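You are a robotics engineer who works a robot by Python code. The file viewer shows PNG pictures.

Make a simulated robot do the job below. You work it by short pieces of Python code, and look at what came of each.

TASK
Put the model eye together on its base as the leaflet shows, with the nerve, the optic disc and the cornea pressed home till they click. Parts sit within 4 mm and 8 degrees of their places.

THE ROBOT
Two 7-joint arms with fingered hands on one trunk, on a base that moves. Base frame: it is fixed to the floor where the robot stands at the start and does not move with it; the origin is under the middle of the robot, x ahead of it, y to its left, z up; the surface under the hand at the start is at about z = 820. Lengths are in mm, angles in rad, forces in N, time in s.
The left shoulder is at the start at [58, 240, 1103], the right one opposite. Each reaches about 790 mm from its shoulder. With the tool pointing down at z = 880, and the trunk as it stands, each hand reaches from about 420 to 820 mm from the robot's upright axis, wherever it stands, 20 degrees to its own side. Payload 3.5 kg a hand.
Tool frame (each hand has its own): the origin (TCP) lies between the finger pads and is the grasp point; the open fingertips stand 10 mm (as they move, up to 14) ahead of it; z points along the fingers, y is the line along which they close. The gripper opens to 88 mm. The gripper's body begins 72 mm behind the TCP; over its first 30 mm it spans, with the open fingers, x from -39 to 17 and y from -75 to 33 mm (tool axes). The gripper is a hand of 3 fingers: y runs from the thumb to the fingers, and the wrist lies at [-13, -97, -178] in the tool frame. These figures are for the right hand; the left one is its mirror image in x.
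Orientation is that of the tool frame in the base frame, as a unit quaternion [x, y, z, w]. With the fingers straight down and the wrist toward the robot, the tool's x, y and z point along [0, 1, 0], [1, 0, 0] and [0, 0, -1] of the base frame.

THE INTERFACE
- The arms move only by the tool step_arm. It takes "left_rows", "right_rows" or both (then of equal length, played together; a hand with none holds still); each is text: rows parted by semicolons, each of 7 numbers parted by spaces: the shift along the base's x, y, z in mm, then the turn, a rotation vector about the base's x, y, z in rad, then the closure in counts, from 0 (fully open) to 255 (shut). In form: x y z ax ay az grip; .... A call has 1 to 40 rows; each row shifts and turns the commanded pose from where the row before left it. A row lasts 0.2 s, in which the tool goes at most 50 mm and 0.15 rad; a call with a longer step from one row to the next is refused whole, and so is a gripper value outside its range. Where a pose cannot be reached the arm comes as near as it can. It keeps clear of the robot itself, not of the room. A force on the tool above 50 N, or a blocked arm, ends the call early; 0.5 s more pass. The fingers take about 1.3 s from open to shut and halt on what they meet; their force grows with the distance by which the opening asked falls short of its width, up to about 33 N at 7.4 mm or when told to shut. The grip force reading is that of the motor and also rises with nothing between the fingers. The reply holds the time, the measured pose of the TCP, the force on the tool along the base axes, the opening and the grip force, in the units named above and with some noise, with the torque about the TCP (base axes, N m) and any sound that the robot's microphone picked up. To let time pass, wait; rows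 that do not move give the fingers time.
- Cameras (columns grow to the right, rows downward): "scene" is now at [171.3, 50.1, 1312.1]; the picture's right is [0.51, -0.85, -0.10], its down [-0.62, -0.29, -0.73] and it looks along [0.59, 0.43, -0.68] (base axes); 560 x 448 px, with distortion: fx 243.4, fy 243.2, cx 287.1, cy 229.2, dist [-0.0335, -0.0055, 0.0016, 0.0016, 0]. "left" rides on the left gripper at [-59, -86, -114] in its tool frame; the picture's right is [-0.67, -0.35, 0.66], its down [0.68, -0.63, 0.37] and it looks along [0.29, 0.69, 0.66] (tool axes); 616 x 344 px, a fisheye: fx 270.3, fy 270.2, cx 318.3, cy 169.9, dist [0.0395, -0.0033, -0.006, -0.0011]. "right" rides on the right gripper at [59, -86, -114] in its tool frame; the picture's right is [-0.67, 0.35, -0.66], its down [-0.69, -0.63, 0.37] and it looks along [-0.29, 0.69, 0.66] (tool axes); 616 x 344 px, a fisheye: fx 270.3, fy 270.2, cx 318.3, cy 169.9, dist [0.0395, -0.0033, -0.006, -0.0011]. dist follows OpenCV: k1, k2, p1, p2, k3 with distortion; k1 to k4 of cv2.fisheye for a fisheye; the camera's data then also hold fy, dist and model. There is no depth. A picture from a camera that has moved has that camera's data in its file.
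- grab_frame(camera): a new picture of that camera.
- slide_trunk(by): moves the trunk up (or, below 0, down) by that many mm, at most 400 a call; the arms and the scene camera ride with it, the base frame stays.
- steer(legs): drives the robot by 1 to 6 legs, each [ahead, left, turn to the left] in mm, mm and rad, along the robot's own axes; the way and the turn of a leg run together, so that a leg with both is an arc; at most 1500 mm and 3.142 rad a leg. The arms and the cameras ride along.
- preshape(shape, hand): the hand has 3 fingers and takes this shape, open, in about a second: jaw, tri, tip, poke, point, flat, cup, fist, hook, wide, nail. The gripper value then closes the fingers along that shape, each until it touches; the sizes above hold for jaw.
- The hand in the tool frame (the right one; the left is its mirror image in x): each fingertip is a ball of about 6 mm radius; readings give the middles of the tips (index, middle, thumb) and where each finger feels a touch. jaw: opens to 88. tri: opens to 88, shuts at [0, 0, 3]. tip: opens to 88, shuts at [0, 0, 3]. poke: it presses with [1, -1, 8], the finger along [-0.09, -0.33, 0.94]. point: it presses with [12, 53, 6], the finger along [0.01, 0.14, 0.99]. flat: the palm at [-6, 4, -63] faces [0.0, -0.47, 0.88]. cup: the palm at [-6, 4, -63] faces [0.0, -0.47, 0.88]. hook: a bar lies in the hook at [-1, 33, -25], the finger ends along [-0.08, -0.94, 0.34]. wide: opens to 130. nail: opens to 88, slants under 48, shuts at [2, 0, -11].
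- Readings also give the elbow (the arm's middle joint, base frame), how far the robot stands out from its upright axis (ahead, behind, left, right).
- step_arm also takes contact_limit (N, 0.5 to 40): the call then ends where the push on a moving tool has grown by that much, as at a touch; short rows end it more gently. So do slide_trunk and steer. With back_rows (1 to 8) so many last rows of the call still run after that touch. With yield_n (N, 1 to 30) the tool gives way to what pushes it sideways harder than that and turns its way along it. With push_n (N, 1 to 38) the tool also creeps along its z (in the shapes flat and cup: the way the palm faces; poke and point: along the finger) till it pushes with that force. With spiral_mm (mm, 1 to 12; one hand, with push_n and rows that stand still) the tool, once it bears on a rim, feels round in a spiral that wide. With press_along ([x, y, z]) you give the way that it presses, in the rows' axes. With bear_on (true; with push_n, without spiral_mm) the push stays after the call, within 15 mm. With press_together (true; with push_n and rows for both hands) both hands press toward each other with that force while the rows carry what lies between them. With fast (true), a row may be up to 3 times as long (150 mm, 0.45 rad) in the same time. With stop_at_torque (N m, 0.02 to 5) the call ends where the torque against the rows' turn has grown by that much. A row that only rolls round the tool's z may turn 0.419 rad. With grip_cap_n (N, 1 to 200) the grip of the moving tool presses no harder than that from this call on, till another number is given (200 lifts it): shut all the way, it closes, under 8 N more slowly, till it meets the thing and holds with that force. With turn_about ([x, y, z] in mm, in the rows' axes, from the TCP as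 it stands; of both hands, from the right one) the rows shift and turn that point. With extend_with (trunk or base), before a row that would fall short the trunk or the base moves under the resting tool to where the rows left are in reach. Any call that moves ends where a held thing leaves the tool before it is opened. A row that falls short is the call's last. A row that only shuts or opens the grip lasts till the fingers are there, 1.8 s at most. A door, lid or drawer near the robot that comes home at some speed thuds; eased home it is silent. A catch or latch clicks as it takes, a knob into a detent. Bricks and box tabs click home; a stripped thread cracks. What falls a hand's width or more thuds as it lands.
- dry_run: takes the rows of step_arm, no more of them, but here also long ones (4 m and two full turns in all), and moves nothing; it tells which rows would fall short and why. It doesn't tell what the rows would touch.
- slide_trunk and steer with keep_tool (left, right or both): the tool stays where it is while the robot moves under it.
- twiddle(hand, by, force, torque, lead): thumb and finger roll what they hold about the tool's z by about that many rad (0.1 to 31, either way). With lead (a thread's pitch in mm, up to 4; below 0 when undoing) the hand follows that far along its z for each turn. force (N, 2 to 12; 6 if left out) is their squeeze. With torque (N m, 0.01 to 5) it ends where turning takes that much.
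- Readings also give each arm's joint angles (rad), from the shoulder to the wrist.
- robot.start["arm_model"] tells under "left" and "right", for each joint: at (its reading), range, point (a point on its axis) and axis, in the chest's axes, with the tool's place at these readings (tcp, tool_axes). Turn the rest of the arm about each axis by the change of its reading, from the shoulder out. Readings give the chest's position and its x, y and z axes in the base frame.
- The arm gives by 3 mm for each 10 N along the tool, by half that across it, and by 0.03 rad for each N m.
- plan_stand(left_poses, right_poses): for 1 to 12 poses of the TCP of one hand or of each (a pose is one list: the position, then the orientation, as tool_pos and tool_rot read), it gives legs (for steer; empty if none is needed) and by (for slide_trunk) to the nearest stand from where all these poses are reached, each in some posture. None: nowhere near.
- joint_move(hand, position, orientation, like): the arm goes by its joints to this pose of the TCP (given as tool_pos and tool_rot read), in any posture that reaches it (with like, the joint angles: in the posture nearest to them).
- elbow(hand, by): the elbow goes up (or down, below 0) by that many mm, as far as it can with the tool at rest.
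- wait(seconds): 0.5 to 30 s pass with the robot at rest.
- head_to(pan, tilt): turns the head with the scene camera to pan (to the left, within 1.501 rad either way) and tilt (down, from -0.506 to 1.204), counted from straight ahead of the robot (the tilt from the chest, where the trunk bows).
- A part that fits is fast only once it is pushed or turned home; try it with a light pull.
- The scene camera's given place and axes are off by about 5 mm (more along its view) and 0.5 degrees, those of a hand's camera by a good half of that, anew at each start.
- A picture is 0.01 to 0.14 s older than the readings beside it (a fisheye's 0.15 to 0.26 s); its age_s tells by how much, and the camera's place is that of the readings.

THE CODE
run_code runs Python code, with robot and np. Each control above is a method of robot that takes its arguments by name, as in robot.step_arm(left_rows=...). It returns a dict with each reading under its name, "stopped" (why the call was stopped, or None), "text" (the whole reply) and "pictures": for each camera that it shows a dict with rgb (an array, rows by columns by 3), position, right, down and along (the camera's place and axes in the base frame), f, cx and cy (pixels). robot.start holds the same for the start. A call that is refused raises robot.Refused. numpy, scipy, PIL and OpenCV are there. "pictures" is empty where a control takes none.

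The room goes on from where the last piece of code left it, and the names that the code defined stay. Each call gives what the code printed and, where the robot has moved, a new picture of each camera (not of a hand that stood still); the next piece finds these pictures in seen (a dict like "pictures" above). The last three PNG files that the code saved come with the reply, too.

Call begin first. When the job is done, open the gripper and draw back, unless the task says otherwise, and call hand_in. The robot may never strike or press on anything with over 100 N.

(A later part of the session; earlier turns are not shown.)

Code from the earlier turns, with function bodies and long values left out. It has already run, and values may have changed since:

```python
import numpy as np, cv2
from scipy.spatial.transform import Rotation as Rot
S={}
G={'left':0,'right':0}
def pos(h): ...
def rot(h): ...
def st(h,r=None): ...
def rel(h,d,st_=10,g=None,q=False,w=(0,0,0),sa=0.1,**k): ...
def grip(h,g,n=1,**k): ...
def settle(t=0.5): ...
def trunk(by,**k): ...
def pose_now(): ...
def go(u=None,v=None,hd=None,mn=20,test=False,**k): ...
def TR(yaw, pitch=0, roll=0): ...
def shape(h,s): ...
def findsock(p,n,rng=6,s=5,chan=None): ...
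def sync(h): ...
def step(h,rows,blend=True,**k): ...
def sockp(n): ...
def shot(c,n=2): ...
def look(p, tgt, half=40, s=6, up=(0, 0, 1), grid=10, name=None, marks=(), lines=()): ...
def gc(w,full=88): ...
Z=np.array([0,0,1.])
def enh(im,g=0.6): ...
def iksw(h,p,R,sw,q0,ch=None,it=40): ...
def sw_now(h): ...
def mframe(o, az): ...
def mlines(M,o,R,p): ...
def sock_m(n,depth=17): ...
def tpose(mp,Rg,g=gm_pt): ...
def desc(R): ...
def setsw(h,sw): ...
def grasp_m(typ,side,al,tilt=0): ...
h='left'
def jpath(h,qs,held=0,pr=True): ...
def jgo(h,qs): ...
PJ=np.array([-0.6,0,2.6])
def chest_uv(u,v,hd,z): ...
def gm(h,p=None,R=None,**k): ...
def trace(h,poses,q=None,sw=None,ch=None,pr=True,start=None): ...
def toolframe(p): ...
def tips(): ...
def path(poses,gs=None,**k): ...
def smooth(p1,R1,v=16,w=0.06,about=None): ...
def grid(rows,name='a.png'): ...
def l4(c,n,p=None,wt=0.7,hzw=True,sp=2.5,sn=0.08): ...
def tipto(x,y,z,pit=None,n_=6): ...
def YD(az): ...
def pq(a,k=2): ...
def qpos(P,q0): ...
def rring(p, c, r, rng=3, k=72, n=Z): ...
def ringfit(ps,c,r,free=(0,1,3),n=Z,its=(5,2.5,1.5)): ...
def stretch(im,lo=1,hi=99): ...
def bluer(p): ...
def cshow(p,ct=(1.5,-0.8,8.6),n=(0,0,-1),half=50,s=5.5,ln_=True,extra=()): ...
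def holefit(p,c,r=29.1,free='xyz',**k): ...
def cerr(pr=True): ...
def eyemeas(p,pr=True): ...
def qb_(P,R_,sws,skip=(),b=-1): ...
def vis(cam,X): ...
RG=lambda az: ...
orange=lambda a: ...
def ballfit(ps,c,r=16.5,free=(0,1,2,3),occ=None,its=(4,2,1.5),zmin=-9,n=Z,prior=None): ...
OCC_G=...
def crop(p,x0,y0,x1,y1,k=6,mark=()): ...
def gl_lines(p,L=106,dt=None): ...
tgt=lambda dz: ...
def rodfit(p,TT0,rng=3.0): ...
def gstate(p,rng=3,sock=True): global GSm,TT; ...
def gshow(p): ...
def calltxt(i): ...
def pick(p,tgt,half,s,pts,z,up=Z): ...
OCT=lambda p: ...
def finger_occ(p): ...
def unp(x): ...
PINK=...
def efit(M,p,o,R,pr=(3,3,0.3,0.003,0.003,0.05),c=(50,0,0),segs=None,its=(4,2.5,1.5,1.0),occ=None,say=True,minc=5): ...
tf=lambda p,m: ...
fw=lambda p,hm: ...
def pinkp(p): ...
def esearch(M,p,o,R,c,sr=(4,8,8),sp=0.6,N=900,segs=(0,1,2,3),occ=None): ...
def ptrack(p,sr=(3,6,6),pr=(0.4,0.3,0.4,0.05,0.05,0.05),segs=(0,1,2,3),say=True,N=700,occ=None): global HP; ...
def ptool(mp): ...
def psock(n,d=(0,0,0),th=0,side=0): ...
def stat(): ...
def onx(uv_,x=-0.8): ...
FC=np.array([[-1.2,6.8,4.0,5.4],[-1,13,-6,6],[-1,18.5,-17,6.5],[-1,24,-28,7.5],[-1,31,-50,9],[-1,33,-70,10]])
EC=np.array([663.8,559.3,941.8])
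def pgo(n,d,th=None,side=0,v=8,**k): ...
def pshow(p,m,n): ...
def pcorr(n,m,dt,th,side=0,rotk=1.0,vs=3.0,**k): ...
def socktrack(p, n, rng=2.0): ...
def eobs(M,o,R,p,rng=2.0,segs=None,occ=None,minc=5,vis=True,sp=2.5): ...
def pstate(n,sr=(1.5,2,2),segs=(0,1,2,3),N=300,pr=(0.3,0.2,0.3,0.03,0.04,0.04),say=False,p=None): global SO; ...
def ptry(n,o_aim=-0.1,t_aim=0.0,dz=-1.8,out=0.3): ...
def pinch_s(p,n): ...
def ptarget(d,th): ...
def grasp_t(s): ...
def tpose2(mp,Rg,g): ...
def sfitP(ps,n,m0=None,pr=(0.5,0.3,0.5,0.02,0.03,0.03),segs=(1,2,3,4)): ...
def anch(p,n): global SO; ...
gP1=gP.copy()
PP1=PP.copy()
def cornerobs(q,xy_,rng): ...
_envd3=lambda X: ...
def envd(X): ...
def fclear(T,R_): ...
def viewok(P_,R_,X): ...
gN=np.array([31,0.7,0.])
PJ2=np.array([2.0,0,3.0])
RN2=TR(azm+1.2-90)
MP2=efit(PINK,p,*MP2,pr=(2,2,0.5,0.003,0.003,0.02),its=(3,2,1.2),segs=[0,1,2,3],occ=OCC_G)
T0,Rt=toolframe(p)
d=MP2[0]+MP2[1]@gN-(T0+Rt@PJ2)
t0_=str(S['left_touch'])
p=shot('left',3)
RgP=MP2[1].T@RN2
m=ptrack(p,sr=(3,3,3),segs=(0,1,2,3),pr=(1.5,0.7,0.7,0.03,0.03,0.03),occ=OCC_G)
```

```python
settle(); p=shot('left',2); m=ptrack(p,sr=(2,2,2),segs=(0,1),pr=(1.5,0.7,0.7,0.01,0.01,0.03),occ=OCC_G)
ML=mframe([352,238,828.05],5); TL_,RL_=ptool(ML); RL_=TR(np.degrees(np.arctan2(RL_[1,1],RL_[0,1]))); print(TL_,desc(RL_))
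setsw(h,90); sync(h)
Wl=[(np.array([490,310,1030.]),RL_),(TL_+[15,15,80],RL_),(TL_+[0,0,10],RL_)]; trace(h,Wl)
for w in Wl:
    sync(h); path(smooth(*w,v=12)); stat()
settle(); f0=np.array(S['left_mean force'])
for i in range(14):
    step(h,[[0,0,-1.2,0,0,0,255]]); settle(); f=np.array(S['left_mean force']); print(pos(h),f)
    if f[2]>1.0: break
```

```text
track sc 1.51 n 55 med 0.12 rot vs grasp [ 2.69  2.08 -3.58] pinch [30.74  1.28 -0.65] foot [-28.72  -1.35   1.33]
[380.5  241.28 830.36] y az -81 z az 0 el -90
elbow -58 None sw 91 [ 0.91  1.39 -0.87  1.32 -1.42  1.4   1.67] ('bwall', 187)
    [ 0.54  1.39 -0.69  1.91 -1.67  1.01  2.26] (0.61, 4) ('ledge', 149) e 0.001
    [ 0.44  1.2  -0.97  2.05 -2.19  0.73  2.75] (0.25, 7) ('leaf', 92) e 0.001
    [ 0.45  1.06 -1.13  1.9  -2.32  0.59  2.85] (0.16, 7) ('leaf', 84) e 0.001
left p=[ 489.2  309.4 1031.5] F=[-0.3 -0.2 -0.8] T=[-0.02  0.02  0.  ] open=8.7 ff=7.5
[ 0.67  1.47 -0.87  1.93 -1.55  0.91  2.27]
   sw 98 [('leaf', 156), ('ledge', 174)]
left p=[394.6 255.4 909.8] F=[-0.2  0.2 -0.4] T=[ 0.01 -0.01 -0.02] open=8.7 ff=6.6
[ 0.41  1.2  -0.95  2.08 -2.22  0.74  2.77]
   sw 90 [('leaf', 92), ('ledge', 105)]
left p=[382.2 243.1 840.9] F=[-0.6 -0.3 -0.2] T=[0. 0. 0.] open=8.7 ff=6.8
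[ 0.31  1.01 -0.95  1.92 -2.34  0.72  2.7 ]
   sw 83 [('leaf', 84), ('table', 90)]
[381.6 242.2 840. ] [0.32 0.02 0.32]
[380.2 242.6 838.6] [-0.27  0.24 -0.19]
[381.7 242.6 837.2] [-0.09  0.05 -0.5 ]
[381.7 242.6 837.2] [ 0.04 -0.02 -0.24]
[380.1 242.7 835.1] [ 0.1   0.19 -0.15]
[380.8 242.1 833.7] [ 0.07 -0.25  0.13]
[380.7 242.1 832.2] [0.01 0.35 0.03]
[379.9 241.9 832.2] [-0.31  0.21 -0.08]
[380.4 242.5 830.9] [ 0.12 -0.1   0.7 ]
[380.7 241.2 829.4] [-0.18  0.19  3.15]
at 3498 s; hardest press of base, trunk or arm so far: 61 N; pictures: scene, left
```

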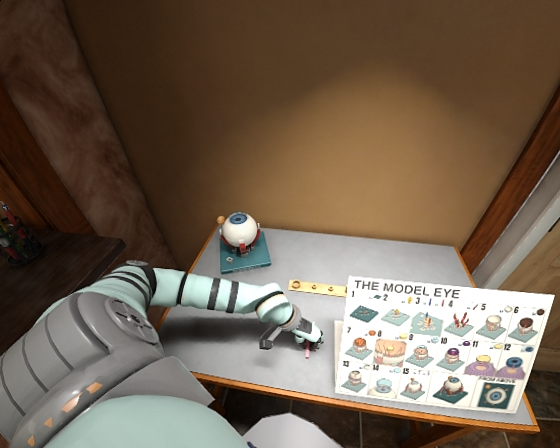

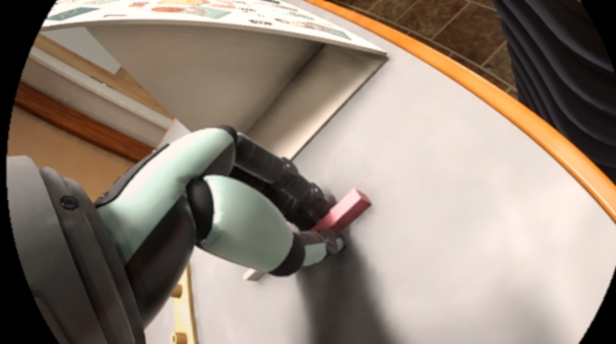

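```python
step(h,[[0,0,0.7,0,0,0,255]]); grip(h,gc(28)); r=step(h,[[0,0,6,0,0,0,G[h]]]*8,grip_cap_n=200); settle(); p=shot('left',3)
ML=efit(PINK,p,*ML,pr=(3,3,0.5,0.003,0.003,0.05),segs=[0,1,2,3],occ=OCC_G); print(ML[0],ML[1][:,0])
gm(h,np.array([480,300,1000.]),TR(-90)); gm(h,np.array([560,370,1130.]),TR(-90)); stat()
q2_=qpos([600,370,1190],[1.1,1.6,-1.1,1.7,-0.2,0.3,1.4]); q1_=qpos([600,370,1180],[1.0,1.6,-0.9,1.85,0.9,-0.7,1.1]); ch=(np.array(S['chest position']),np.array(S['chest axes']).T)
qt,e=iksw(h,np.array([540,330,1120.]),TR(-60),85,[0.8,1.4,-0.7,1.8,1.9,-1.2,0.2],ch); print(q2_,q1_,qt,e)
w=jpath(h,[q2_,q1_,qt]); print(w)
grid([[look(p,ML[0]+ML[1]@[50,0,0],(68,45),5,lines=mlines(PINK,*ML,p))]])
```

```text
left p=[380.5 241.2 829.2] F=[0.8 0.4 0. ] T=[ 0.   -0.02  0.  ] open=32.3 ff=7.0
efit n 66 med 0.15 shift [0.5  1.5  0.23] rot [-0.    0.03  4.89]
[352.92 235.31 828.3 ] [ 0.99  0.17 -0.  ]
err 5.0 mm 0.3 deg q [ 0.57  1.35 -0.78  1.87 -1.6   1.02  2.06] sw 92 ('leaf', 141) left p=[ 478.   304.5 1001. ] F=[ 0.5  0.1 -0.7] T=[0.03 0.02 0.02] open=29.7 ff=0.0
err 2.5 mm 0.3 deg q [ 0.82  1.46 -0.72  1.54 -1.45  1.46  1.69] sw 89 ('ledge', 196) left p=[ 561.2  367.9 1129.6] F=[-0.8 -0.1  0. ] T=[-0.01 -0.02  0.01] open=29.7 ff=0.1
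   sw 89 [('ledge', 196), ('corb', 221)]
[ 0.99  1.84 -1.2   1.88 -0.2   0.3   1.4 ] [ 0.9   1.78 -0.98  2.11  0.9  -0.7   1.1 ] [ 0.59  1.45 -0.47  1.89  1.96 -1.19  0.15] 0.0006210775821087717
  to [ 600.03  369.98 1189.99] y az -69 z az -31 el -56 dev 38 zmin 1131 {'ledge': 418, 'lwall': 672, 'bwall': 258, 'door': 692, 'leaf': 219, 'easel': 324, 'table': 310, 'eye': 231, 'm270': 251, 'm0': 316, 'm90': 302, 'm180': 233, 'rack': 339, 'gland': 328, 'eye2': 222, 'eye3': 222, 'eye4': 226, 'pk1': 296, 'floor': 1130, 'tleg': 460, 'corb': 466} ('ledge', 196) m 0.64
  to [ 600.04  369.99 1179.99] y az -36 z az 1 el -63 dev 26 zmin 1180 {'ledge': 441, 'lwall': 675, 'bwall': 236, 'door': 694, 'leaf': 271, 'easel': 374, 'table': 359, 'eye': 258, 'm270': 271, 'm0': 328, 'm90': 325, 'm180': 267, 'rack': 379, 'gland': 342, 'eye2': 246, 'eye3': 241, 'eye4': 242, 'pk1': 309, 'floor': 1179, 'tleg': 516, 'corb': 499} ('ledge', 196) m 0.40
  to [ 540.01  330.07 1119.99] y az -60 z az 170 el -90 dev 17 zmin 1120 {'ledge': 439, 'lwall': 675, 'bwall': 258, 'door': 705, 'leaf': 190, 'easel': 294, 'table': 299, 'eye': 238, 'm270': 252, 'm0': 317, 'm90': 312, 'm180': 243, 'rack': 311, 'gland': 333, 'eye2': 229, 'eye3': 227, 'eye4': 231, 'pk1': 296, 'floor': 1119, 'tleg': 464, 'corb': 488} ('ledge', 167) m 0.62
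('ledge', 167)
at 3508 s; hardest press of base, trunk or arm so far: 61 N; pictures: scene, left, a.png
```

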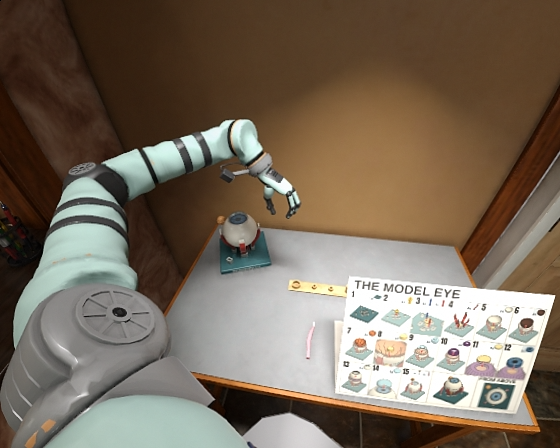

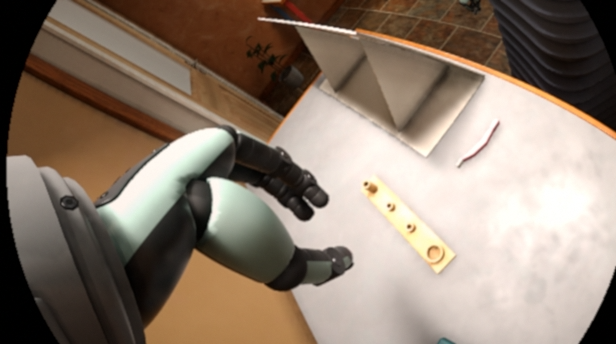

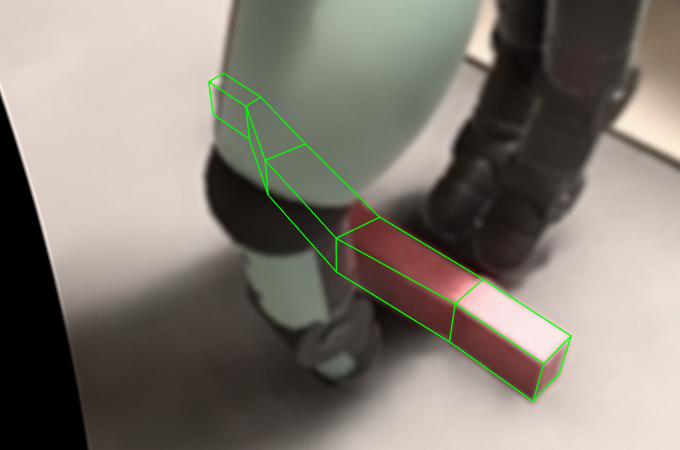

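```python
jgo(h,[q2_,q1_,qt]); stat(); go(hd=-22,mn=15); trunk(1204-S['chest position'][2]); sync(h); stat(); print(pos(h),pose_now())
shape(h,'tip'); grip(h,gc(20))
gP=np.array([96.3,-11.8,0.]); RgP=grasp_m(-1,1,48); PP=PP1.copy(); tN,RN=tpose(ML,RgP,gP); print(tN,desc(RN))
if sw_now(h)>70: setsw(h,65); sync(h)
Wn=[(np.array([470,290,960.]),TR(-75,0,-15)),(tN+[10,10,45],RN),(tN,RN)]; trace(h,Wn)
```

```text
left p=[ 600.1  370.7 1190.1] F=[-0.3  0.6 -0.8] T=[-0.01 -0.01 -0.01] open=29.8 ff=0.0
[0.967, 1.841, -1.182, 1.88, -0.187, 0.3, 1.388] [255.1, 643.8, 1373.9]
left p=[ 600.   369.4 1181.6] F=[ 1.2  0.3 -0.3] T=[-0.01  0.02 -0.01] open=29.8 ff=0.0
[0.89, 1.784, -0.962, 2.128, 0.908, -0.719, 1.107] [266.6, 641.4, 1367.2]
left p=[ 538.8  328.3 1120.6] F=[ 0.2  0.2 -1.2] T=[-0.02 -0.02  0.03] open=29.8 ff=0.0
[0.595, 1.466, -0.485, 1.909, 1.963, -1.176, 0.164] [302.3, 627.5, 1280.9]
   sw 86 [('ledge', 172), ('corb', 197)]
way [ 34.95 170.23 -22.  ] {'col': 24}
at [ 32.89 170.66 -22.29]
trunk None [0.2, 177.0, 1203.2] [0.0809, -0.0185, 0.9965] [-279.0, 176.0]
   sw 92 [('ledge', 93), ('corb', 118)]
[ 515.3  394.8 1036. ] [ 32.99 170.64 -22.29]
tip 77.8 [[0.5, 48.6, 1.3], [8.5, -2.4, -35.6], [0.0, -49.3, 1.9]]
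left p=[ 514.5  395.3 1037. ] F=[-0.3  0.   0.5] T=[-0.01 -0.04 -0.03] open=20.1 ff=0.1
[452.11 240.63 829.55] y az -80 z az -170 el -42
elbow -104 None sw 66 [ 0.41  1.23 -0.04  1.97  1.92 -1.55  0.32] ('ledge', 30)
    [ 0.6   1.03 -0.43  1.82  2.1  -1.54  0.06] (0.57, 4) ('ledge', 39) e 0.000
    [ 0.78  0.72 -0.7   1.12  2.58 -1.83 -0.07] (0.28, 5) ('ledge', 39) e 0.000
    [ 0.76  0.65 -0.74  1.02  2.53 -1.77 -0.18] (0.28, 5) ('table', 33) e 0.000
at 3520 s; hardest press of base, trunk or arm so far: 61 N; pictures: scene, right, left
```

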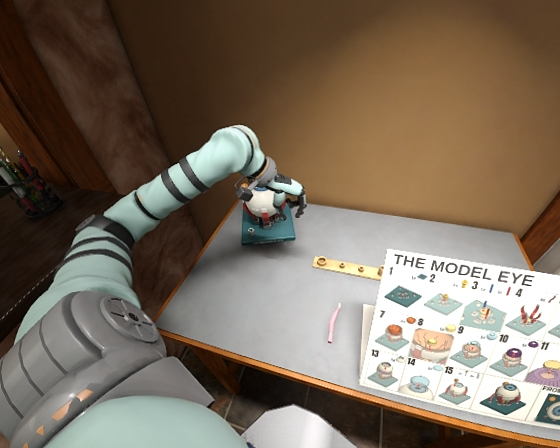

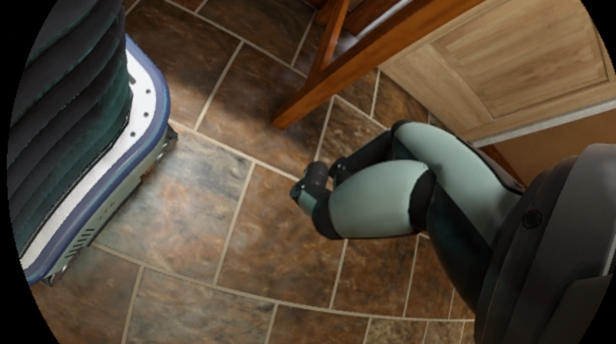

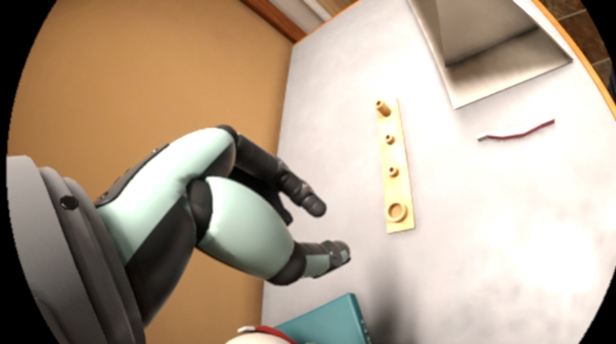

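```python
for w in Wn[:2]: gm(h,*w); stat()
gm(h,tN-RN[:,2]*14+[0,0,3],RN,st_=10); settle(); stat(); p=shot('left',4)
m=efit(PINK,p,*ML,pr=(2,2,0.5,0.003,0.003,0.03),segs=[0,1,2,3]); pp=m[0]+m[1]@gP; T0,Rt=toolframe(p); print('pinch point in tool',(pp-T0)@Rt, np.degrees(Rot.from_matrix(RgP@Rt.T@m[1]).as_rotvec()))
grid([[look(p,m[0]+m[1]@[70,-5,0],(70,50),5,lines=mlines(PINK,*m,p))]])
```

```text
err 1.1 mm 0.4 deg q [ 0.57  0.96 -0.34  1.83  2.08 -1.64  0.13] sw 61 ('ledge', 86) left p=[469.5 290.  959. ] F=[ 0.5 -0.2 -1.1] T=[ 0.02  0.01 -0.03] open=20.2 ff=0.1
   sw 61 [('ledge', 86), ('corb', 101)]
err 1.0 mm 0.2 deg q [ 0.73  0.67 -0.56  1.14  2.51 -1.92  0.02] sw 58 ('table', 81) left p=[461.9 250.3 875.5] F=[0.1 0.5 0.3] T=[-0.02  0.03  0.02] open=20.2 ff=0.1
   sw 58 [('table', 81), ('m180', 94)]
err 1.4 mm 0.2 deg q [ 0.73  0.6  -0.56  1.02  2.45 -1.9  -0.07] sw 56 ('table', 48) left p=[461.2 242.3 841.1] F=[-0.4  0.   0.1] T=[ 0.04  0.02 -0.02] open=20.2 ff=0.0
   sw 56 [('table', 47), ('m180', 97)]
efit n 109 med 0.11 shift [ 1.64  0.88 -0.03] rot [-0.05 -0.    0.01]
pinch point in tool [ 2.81 -0.89 16.08] [ 0.06 -0.01 -0.19]
at 3528 s; hardest press of base, trunk or arm so far: 61 N; pictures: scene, left, a.png
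```

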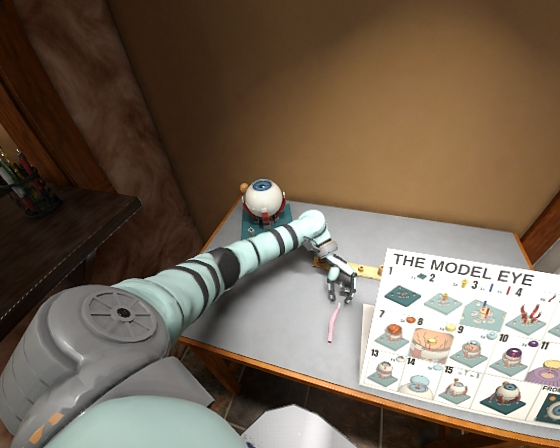

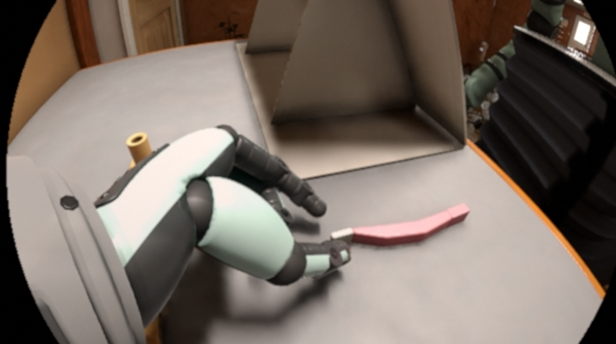

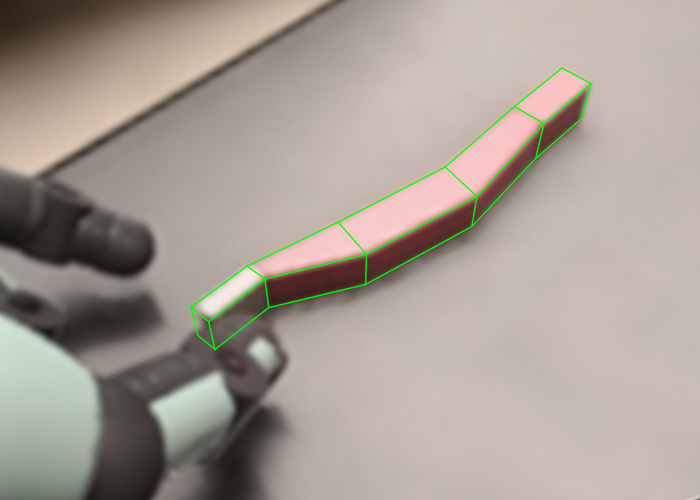

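```python
ML=m
d=pp+[0,0,3.0]-(T0+Rt@PJ); rel(h,d,st_=3); settle(); t0_=str(S['left_touch'])
for i in range(6):
    step(h,[[0,0,-0.9,0,0,0,G[h]]]); settle(); print((tips())[:,2],S['left_touch'],S['left_mean force'])
    if (str(S['left_touch'])!=t0_ and any(t is not None for t in S['left_touch'])) or S['left_mean force'][2]>1.0: break
p=shot('left',4); m=efit(PINK,p,*ML,pr=(1.5,1.5,0.7,0.003,0.003,0.01),segs=[0,1,2,3]); T0,Rt=toolframe(p); g_=m[1].T@(T0+Rt@PJ-m[0]); print('pinch on muscle',g_)
grid([[look(p,m[0]+m[1]@[80,-5,0],(50,40),7,lines=mlines(PINK,*m,p))]])
```

```text
left p=[454.2 241.5 832.4] F=[ 0.1 -0.9 -0.2] T=[-0.01  0.01 -0.01] open=20.2 ff=0.1
[829.22 852.36 829.67] [None, None, [-2.1, -21.9, 8.9]] [-0.02, 0.02, -0.13]
[828.52 851.66 828.97] [None, None, [-2.1, -21.9, 8.9]] [0.16, -0.16, -0.22]
[827.62 850.76 828.07] [None, None, [-2.1, -21.9, 8.9]] [0.31, 0.32, -0.05]
[827.52 850.66 827.97] [None, None, [4.7, -18.6, 10.0]] [0.09, 0.17, 0.99]
efit n 110 med 0.15 shift [0.49 0.66 0.25] rot [-0.06 -0.    0.  ]
pinch on muscle [ 97.   -10.81   0.35]
at 3535 s; hardest press of base, trunk or arm so far: 61 N; pictures: scene, left, a.png
```

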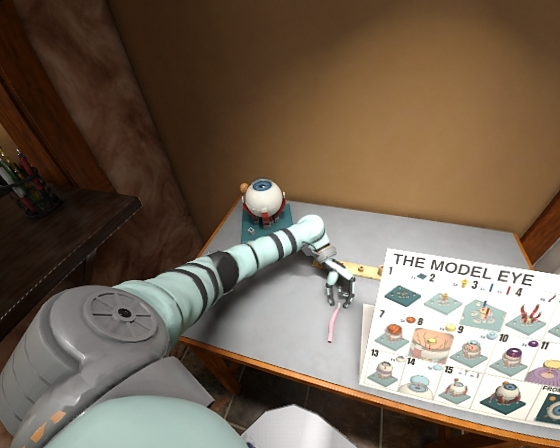

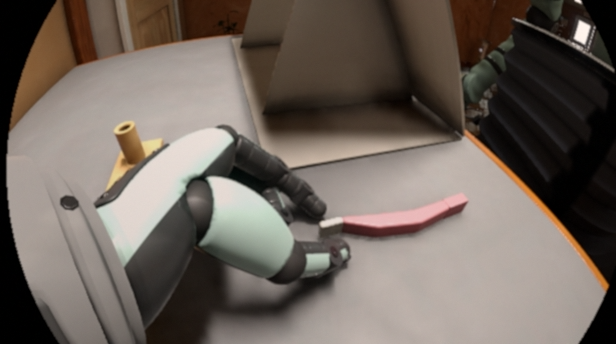

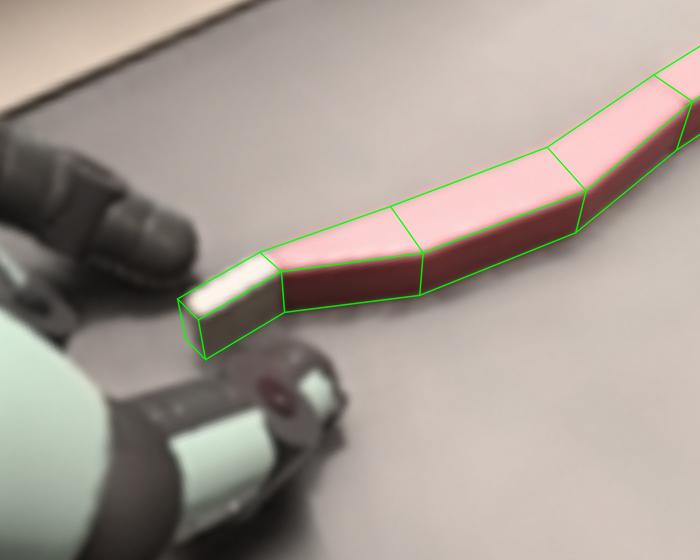

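```python
step(h,[[0,0,0.6,0,0,0,G[h]]])
grip(h,255,n=2,grip_cap_n=3); grip(h,255,n=2,grip_cap_n=6); settle(); print(S['left_touch'],S['left_fingertips'],S['left_opening'])
p=shot('left',3); gP=np.array([96.3,-11.8,0.5]); HP=(None,RgP.T); m=ptrack(p,sr=(3,2,8),pr=(1,0.5,0.5,0.05,0.05,0.05))
r=step(h,[[0,0,3,0,0,0,255]]*6); settle(); p2=shot('left',3); print(S['left_touch'],S['left_fingertips'],S['left_opening'])
m2=ptrack(p2,sr=(4,8,4),pr=(1,0.5,0.5,0.05,0.05,0.05))
grid([[look(p,m[0]+m[1]@[60,-5,0],(68,32),8,lines=mlines(PINK,*m,p))],[look(p2,m2[0]+m2[1]@[60,-5,0],(68,32),8,lines=mlines(PINK,*m2,p2))]])
```

```text
left p=[454.5 243.3 829.8] F=[-0.1  0.4  0.2] T=[0.   0.   0.03] open=0.0 ff=3.1
left p=[454.5 243.3 830. ] F=[ 0.  -0.7  0.1] T=[-0.01  0.    0.  ] open=0.0 ff=3.3
[[-1.0, 2.8, 4.0], None, [-0.2, -2.9, 4.0]] [[-1.0, 5.9, 4.4], [6.8, -2.9, -44.2], [0.1, -7.7, 2.7]] 0.0
  track sc 1.80 n 110 med 0.11 rot vs grasp [-1.47  0.27 -2.21] pinch [ 96.42 -11.56   0.18] foot [-65.01 -14.77  74.72]
[[-0.9, 2.9, 3.8], None, [-0.5, -1.9, 2.8]] [[-1.0, 5.9, 4.4], [6.8, -2.9, -44.2], [0.1, -7.7, 2.7]] 0.0
  track sc 1.54 n 109 med 0.11 rot vs grasp [-1.94 -4.8  -3.65] pinch [ 95.8  -11.8    0.21] foot [-57.67 -17.22  79.42]
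at 3541 s; hardest press of base, trunk or arm so far: 61 N; pictures: scene, left, a.png
```

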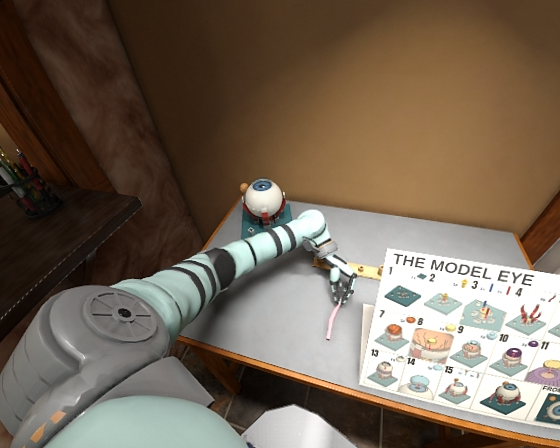

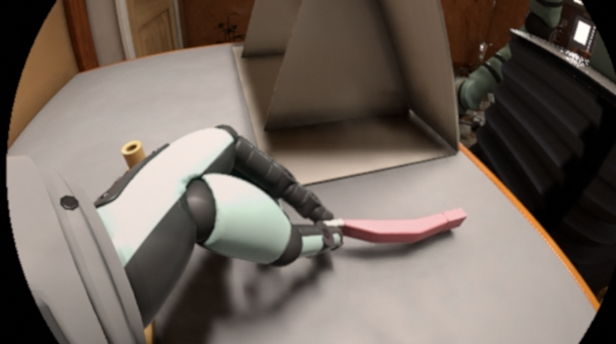

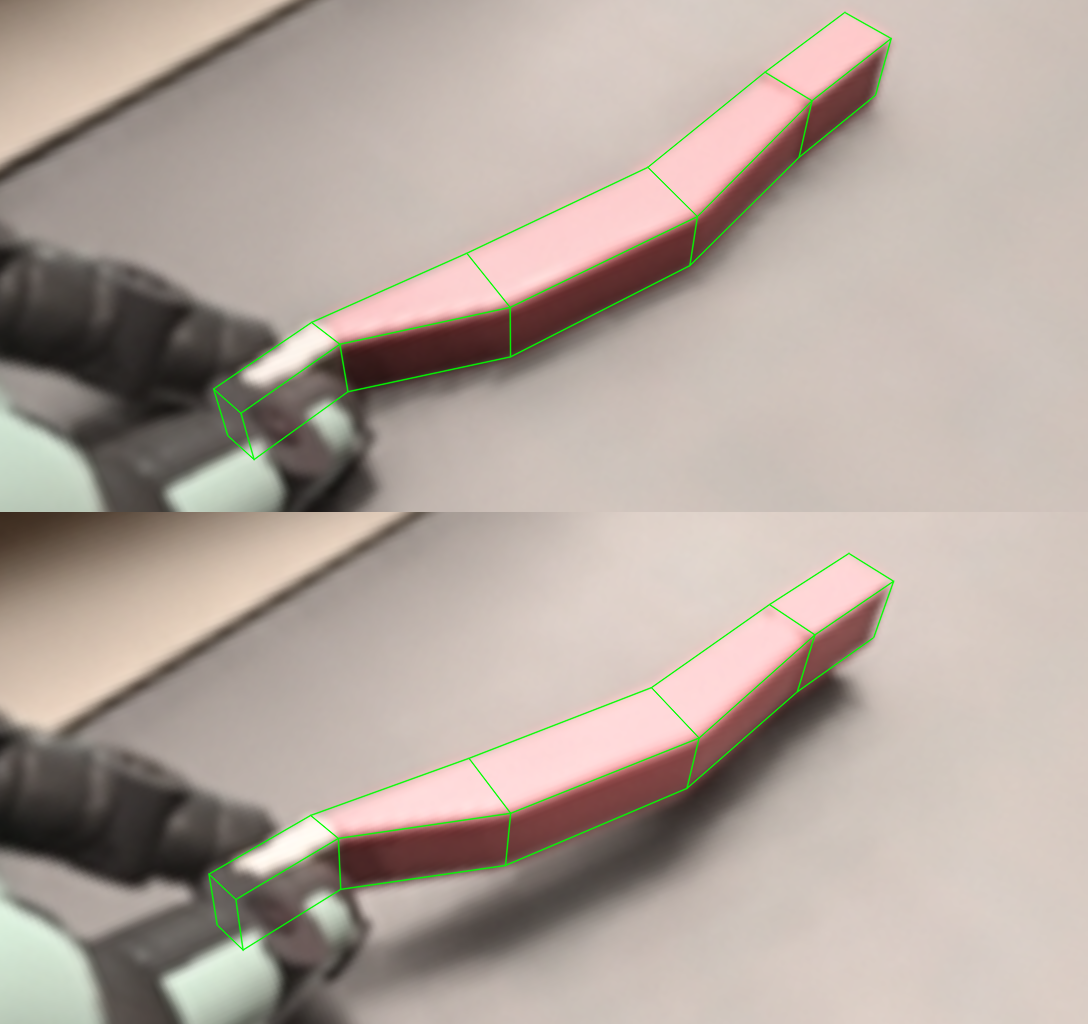

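```python
r=grip(h,255,n=3,grip_cap_n=6.5)
sync(h); path(smooth(pos(h)+[5,5,55],rot(h),v=10)); stat()
trunk(69); sync(h); stat()
tU,RU_=ptool((np.array([550,450,895.]),psock('p2',th=5)[1]))
mid=(np.array([500,320,990.]),Rot.from_rotvec(0.5*Rot.from_matrix(RU_@rot(h).T).as_rotvec()).as_matrix()@rot(h)); trace(h,[mid])
sync(h); path(smooth(*mid,v=12,w=0.06)); stat()
setsw(h,95); sync(h); trace(h,[(tU,RU_)])
path(smooth(tU,RU_,v=12,w=0.06)); stat(); settle()
p=shot('left',3); m=ptrack(p,sr=(3,7,4)); print(m[0],m[1][:,0],S['left_touch'])
grid([[look(p,m[0]+m[1]@[50,-5,0],(45,62),5,lines=mlines(PINK,*m,p))]])
```

```text
left p=[455.1 242.3 848.2] F=[-0.3  0.2  0.2] T=[0.01 0.01 0.03] open=0.0 ff=2.7
left p=[459.5 247.8 903.4] F=[-0.3  0.5 -0.7] T=[0.   0.   0.02] open=0.0 ff=3.3
[ 0.73  0.72 -0.56  1.24  2.54 -1.9   0.1 ]
   sw 59 [('m180', 101), ('eye', 106)]
trunk None [-15.1, 179.6, 1274.2] [0.0314, -0.0075, 0.9995] [-348.0, 107.0]
   sw 63 [('leaf', 131), ('eye2', 136)]
    [ 0.51  0.95 -0.43  1.86  1.56 -1.55  0.59] (0.42, 5) ('ledge', 90) e 0.000
left p=[500.2 319.8 989.3] F=[0.5 0.5 0.3] T=[ 0.   -0.01 -0.02] open=0.0 ff=3.2
[ 0.6   1.07 -0.61  1.88  1.57 -1.39  0.6 ]
   sw 74 [('ledge', 97), ('corb', 121)]
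elbow 81 None sw 94 [ 0.91  1.27 -1.07  1.89  1.6  -1.04  0.6 ] ('leaf', 135)
    [ 0.74  1.25 -1.08  2.03  0.72 -1.69  1.51] (0.45, 4) ('ledge', 115) e 0.000
left p=[552.7 445.8 996.6] F=[-0.4 -0.9  0.6] T=[ 0.05 -0.02 -0.01] open=0.0 ff=3.6
[ 0.79  1.27 -1.14  2.05  0.74 -1.72  1.56]
   sw 96 [('ledge', 123), ('leaf', 143)]
  track sc 1.69 n 90 med 0.31 rot vs grasp [ 3.2  -9.52 -4.03] pinch [ 96.52 -12.04   0.84] foot [-52.04 -18.74  83.88]
[550.4  455.86 894.59] [-0.09 -0.06  0.99] [[-0.6, 1.6, 4.4], None, [-0.2, -1.9, 2.4]]
at 3556 s; hardest press of base, trunk or arm so far: 61 N; pictures: scene, right, left, a.png
```

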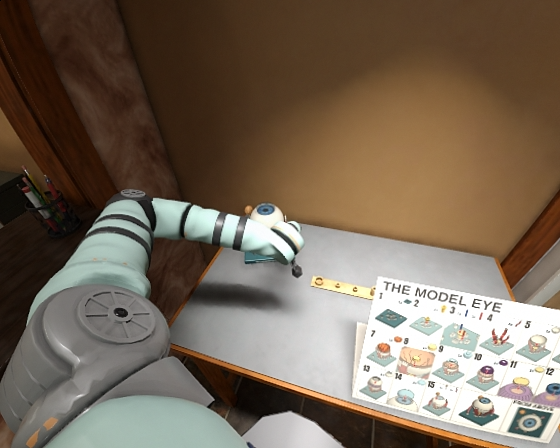

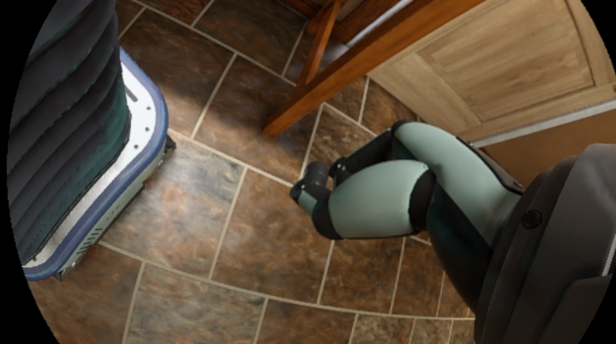

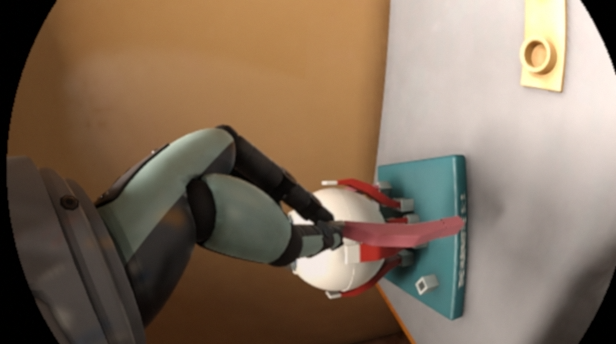

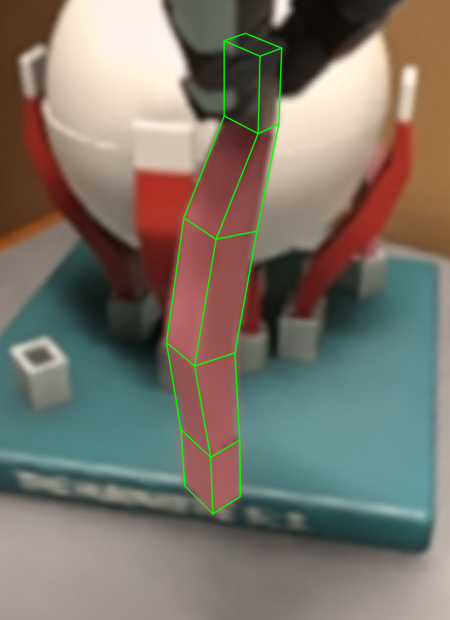

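```python
def fclear(T,R_): X=T+FC[:,:3]@R_.T; return (np.linalg.norm(X-EC,axis=1)-60-FC[:,3])
TH=6.5; setsw(h,104); sync(h)
pgo('p2',(30,25,10),v=10); stat(); pgo('p2',(14,2,0)); stat(); settle()
p=shot('left',3); f=findsock(p,'p2',5); print(f); SO=f[2] if f and f[1]>0.5 else np.zeros(3)
p,m,d,a=pstate('p2',sr=(3,5,4),N=800,say=True,p=p); ims=pshow(p,m,'p2')
pcorr('p2',m,(5,0,0),TH); p,m,d,a=pstate('p2',say=True); grid([ims,pshow(p,m,'p2')])
```

```text
elbow 31 None sw 104 [ 0.98  1.3  -1.4   2.04  0.75 -1.67  1.68] ('leaf', 143)
left p=[561.1 576.1 991.5] F=[-0.2 -0.3  0.7] T=[ 0.02 -0.01 -0.01] open=0.0 ff=3.1
[ 0.83  1.64 -1.41  1.93  0.35 -0.93  1.51]
   sw 120 [('eye2', 119), ('eye3', 121)]
left p=[586.1 576.3 974.1] F=[-0.7  0.  -0.1] T=[-0.02  0.01  0.  ] open=0.0 ff=2.6
[ 0.86  1.54 -1.44  1.79  0.33 -0.87  1.5 ]
   sw 120 [('eye2', 89), ('eye3', 91)]
(array([468.36, 220.95]), 0.7563462257385254, array([ 0.03, -1.09,  0.  ]))
  track sc 1.71 n 103 med 0.11 rot vs grasp [ 0.89 -8.43 -4.66] pinch [ 96.   -11.98   0.96] foot [-52.58 -19.33  82.74]
>> foot [14.87  3.65  1.64] tilt [-2.43  1.12  6.14] F [ 0.45  0.11 -0.01] sock [-0.08 -0.88] 41 in hand [-52.58 -19.33  82.74] med 0.20 fclear 13.2
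  track sc 1.64 n 99 med 0.13 rot vs grasp [ 0.67 -8.28 -4.74] pinch [ 96.02 -11.94   0.92] foot [-52.76 -19.38  82.63]
>> foot [ 3.88  0.19 -0.99] tilt [-0.31 -0.18  6.15] F [-0.12  0.15  0.08] sock [-0.44 -0.22] 39 in hand [-52.76 -19.38  82.63] med 0.20 fclear 5.0
at 3565 s; hardest press of base, trunk or arm so far: 61 N; pictures: scene, left, a.png
```

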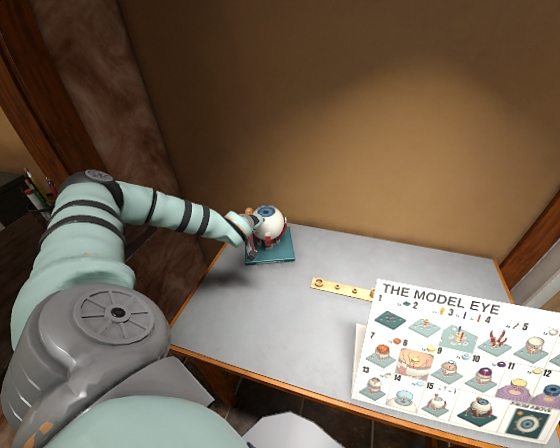

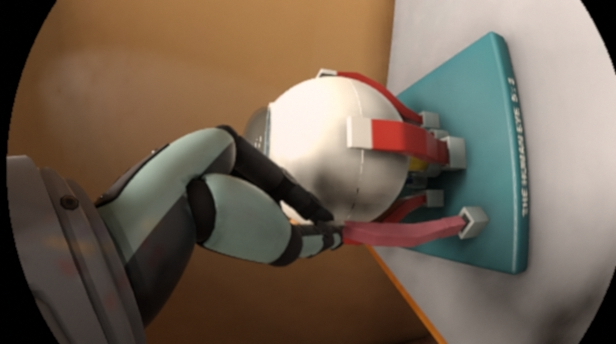

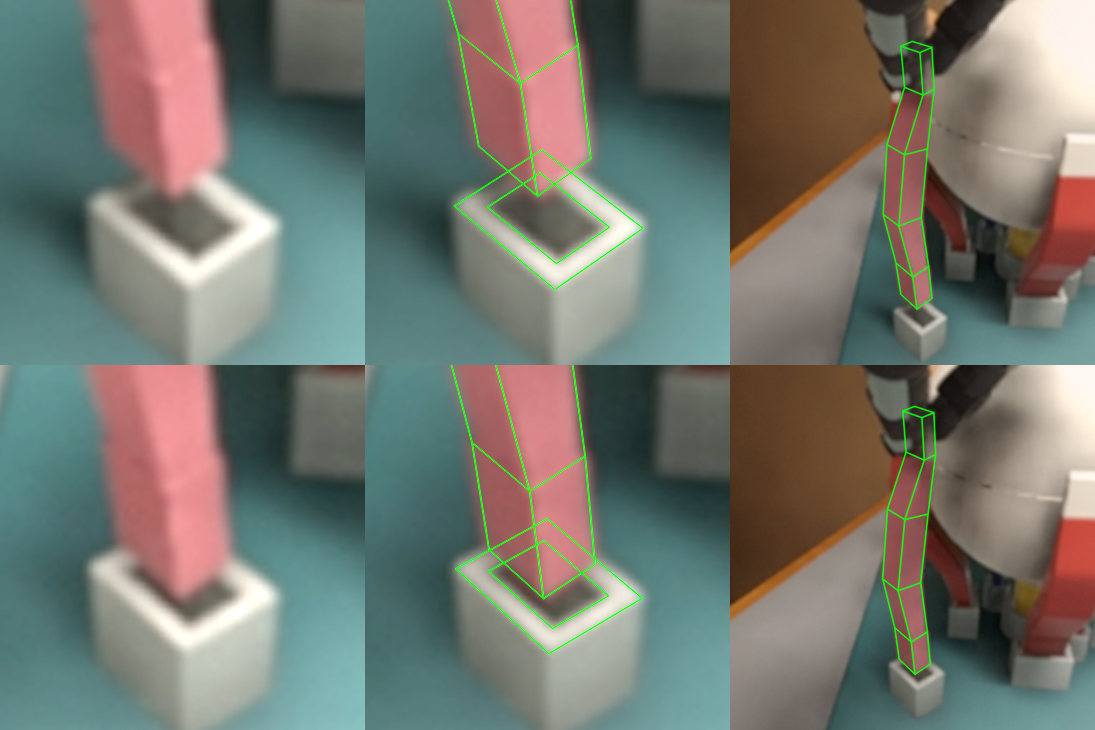

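```python
o_,R2=sock_m('p2',0)
rel(h,R2@(np.array([2.2,-0.1,0])-d),st_=1.5,q=True)
p,m,d,a=ptry('p2'); print(pinch_s(p,'p2')); grid([pshow(p,m,'p2')])
```

```text
>> foot [ 2.2  -0.62 -0.95] tilt [-0.53 -0.19  6.16] F [-0.19 -0.06 -0.41] sock [-1.39 -1.45] 38 in hand [-52.74 -19.34  82.63] med 0.21 fclear 3.6
>> foot [-1.62 -1.28 -0.86] tilt [-0.07 -1.12  6.68] F [ 0.08  0.11 -0.18] sock [-0.79 -0.71] 44 in hand [-51.7  -18.48  83.61] med 0.21 fclear 2.7
[95.17 -1.92  1.82]
at 3569 s; hardest press of base, trunk or arm so far: 61 N; pictures: scene, left, a.png
```

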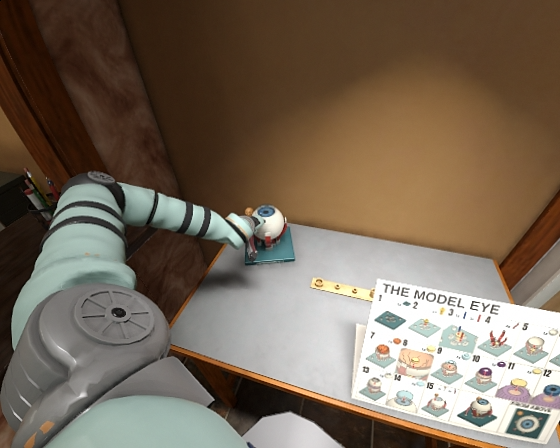

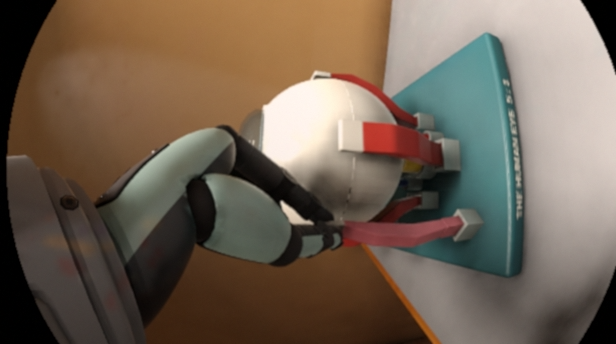

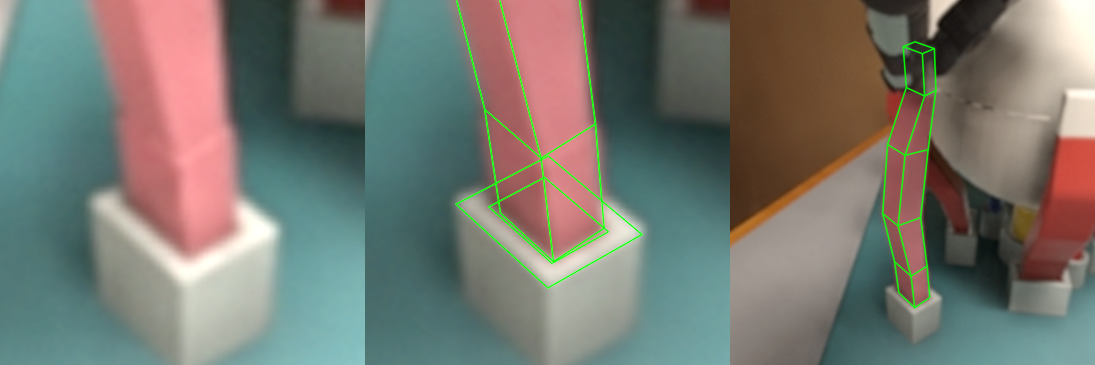

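```python
for dd,th in ((3.5,6.6),(5.6,6.4)):
    e=ptarget(dd,th)-pinch_s(p,'p2'); print(e); rel(h,R2@e,st_=1.0,q=True); p,m,d,a=pstate('p2',segs=(1,2,3)); print(pinch_s(p,'p2'),S['left_touch'])
    if S['left_mean force'][2]>1.0 or pinch_s(p,'p2')[0]<91.6: break
grid([pshow(p,m,'p2')])
```

```text
[-2.14  1.11 -0.92]
>> foot [-3.38 -1.28 -0.91] tilt [ 0.04 -0.55  7.38] F [ 0.43  0.09 -0.08] sock [ 0.27 -1.47] 34 in hand [-52.6  -17.37  83.35] med 0.24 fclear 3.1
[93.48 -0.78  0.87] [[-1.0, 3.6, 4.1], None, [0.2, -2.0, 3.4]]
[-2.55 -0.37  0.03]
>> foot [-5.63 -1.71 -1.18] tilt [ 0.1  -0.68  7.73] F [ 0.29 -0.29  1.35] sock [-0.79 -1.06] 31 in hand [-52.47 -16.88  83.5 ] med 0.21 fclear 2.6
[91.18 -0.6   0.78] [[-1.2, 2.7, 3.8], None, [0.1, -1.9, 2.5]]
at 3573 s; hardest press of base, trunk or arm so far: 61 N; pictures: scene, left, a.png
```

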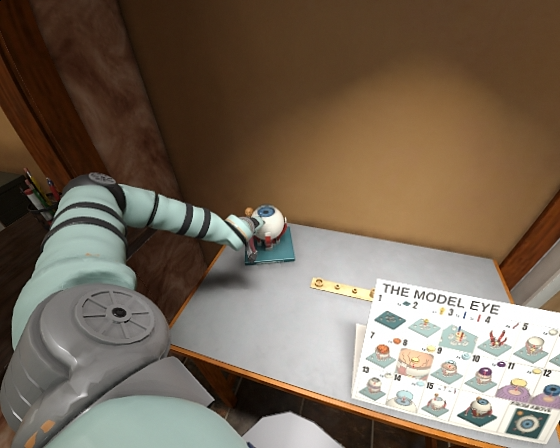

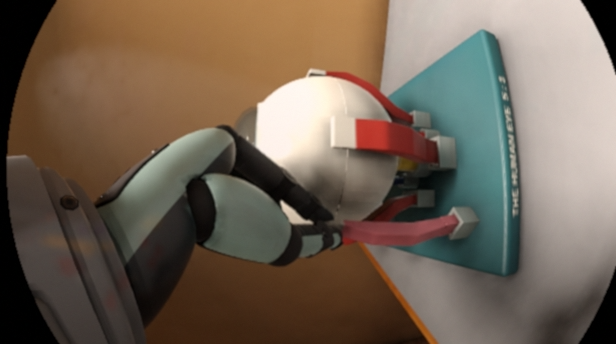

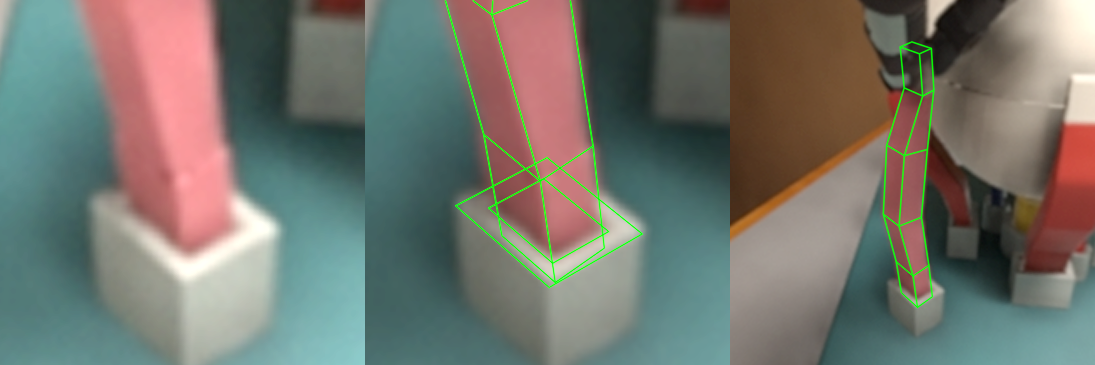

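```python
r=step(h,[list(R2@[0,0.7,0])+[0,0,0,gc(5.5)],[0]*6+[gc(5.5)],[0]*6+[gc(5.5)]]); settle(); print(S['left_fingertips'],S['left_opening'],S['left_mean force'])
pa=shot('left',2); c=sockp('p2')+SO
assert S['left_opening']>2.5
dv=R2@np.array([0.65,0.05,0.75]); r=step(h,[list(dv*2.0)+[0,0,0,G[h]]]*7+[list(dv*4.0+R2@[0,1,0])+[0,0,0,G[h]]]*5); st(h,r); settle(1.0)
pb=shot('left',3); HP=(None,HP[1]); q2a,so=anch(pb,'p2'); SO=np.zeros(3); mP=sfitP([q2a],'p2',pr=(1.0,0.3,0.5,0.02,0.03,0.03))
grid([[enh(look(pa,c+6*Z,22,8.3),0.8),enh(look(q2a,o_+6*Z,22,8.3),0.8),enh(look(q2a,o_+45*Z,65,2.81,lines=mlines(PINK,*sock_m('p2',17),q2a)),0.8)]])
```

```text
[[-1.0, 9.2, 2.7], [7.7, -4.2, -39.9], [0.4, -9.5, 3.4]] 5.3 [0.39, 0.24, -0.15]
left p=[574.4 552.1 975. ] F=[-0.2  0.2 -0.7] T=[0.   0.02 0.  ] open=5.3 ff=0.0
efit n 107 med 0.28 shift [ 0.61 -0.12  0.32] rot [ 1.44 -1.15  1.42]
  foot [-16.39  -0.24   0.05] tilt [ 1.78 -1.96  0.86]
at 3580 s; hardest press of base, trunk or arm so far: 61 N; pictures: scene, left, a.png
```

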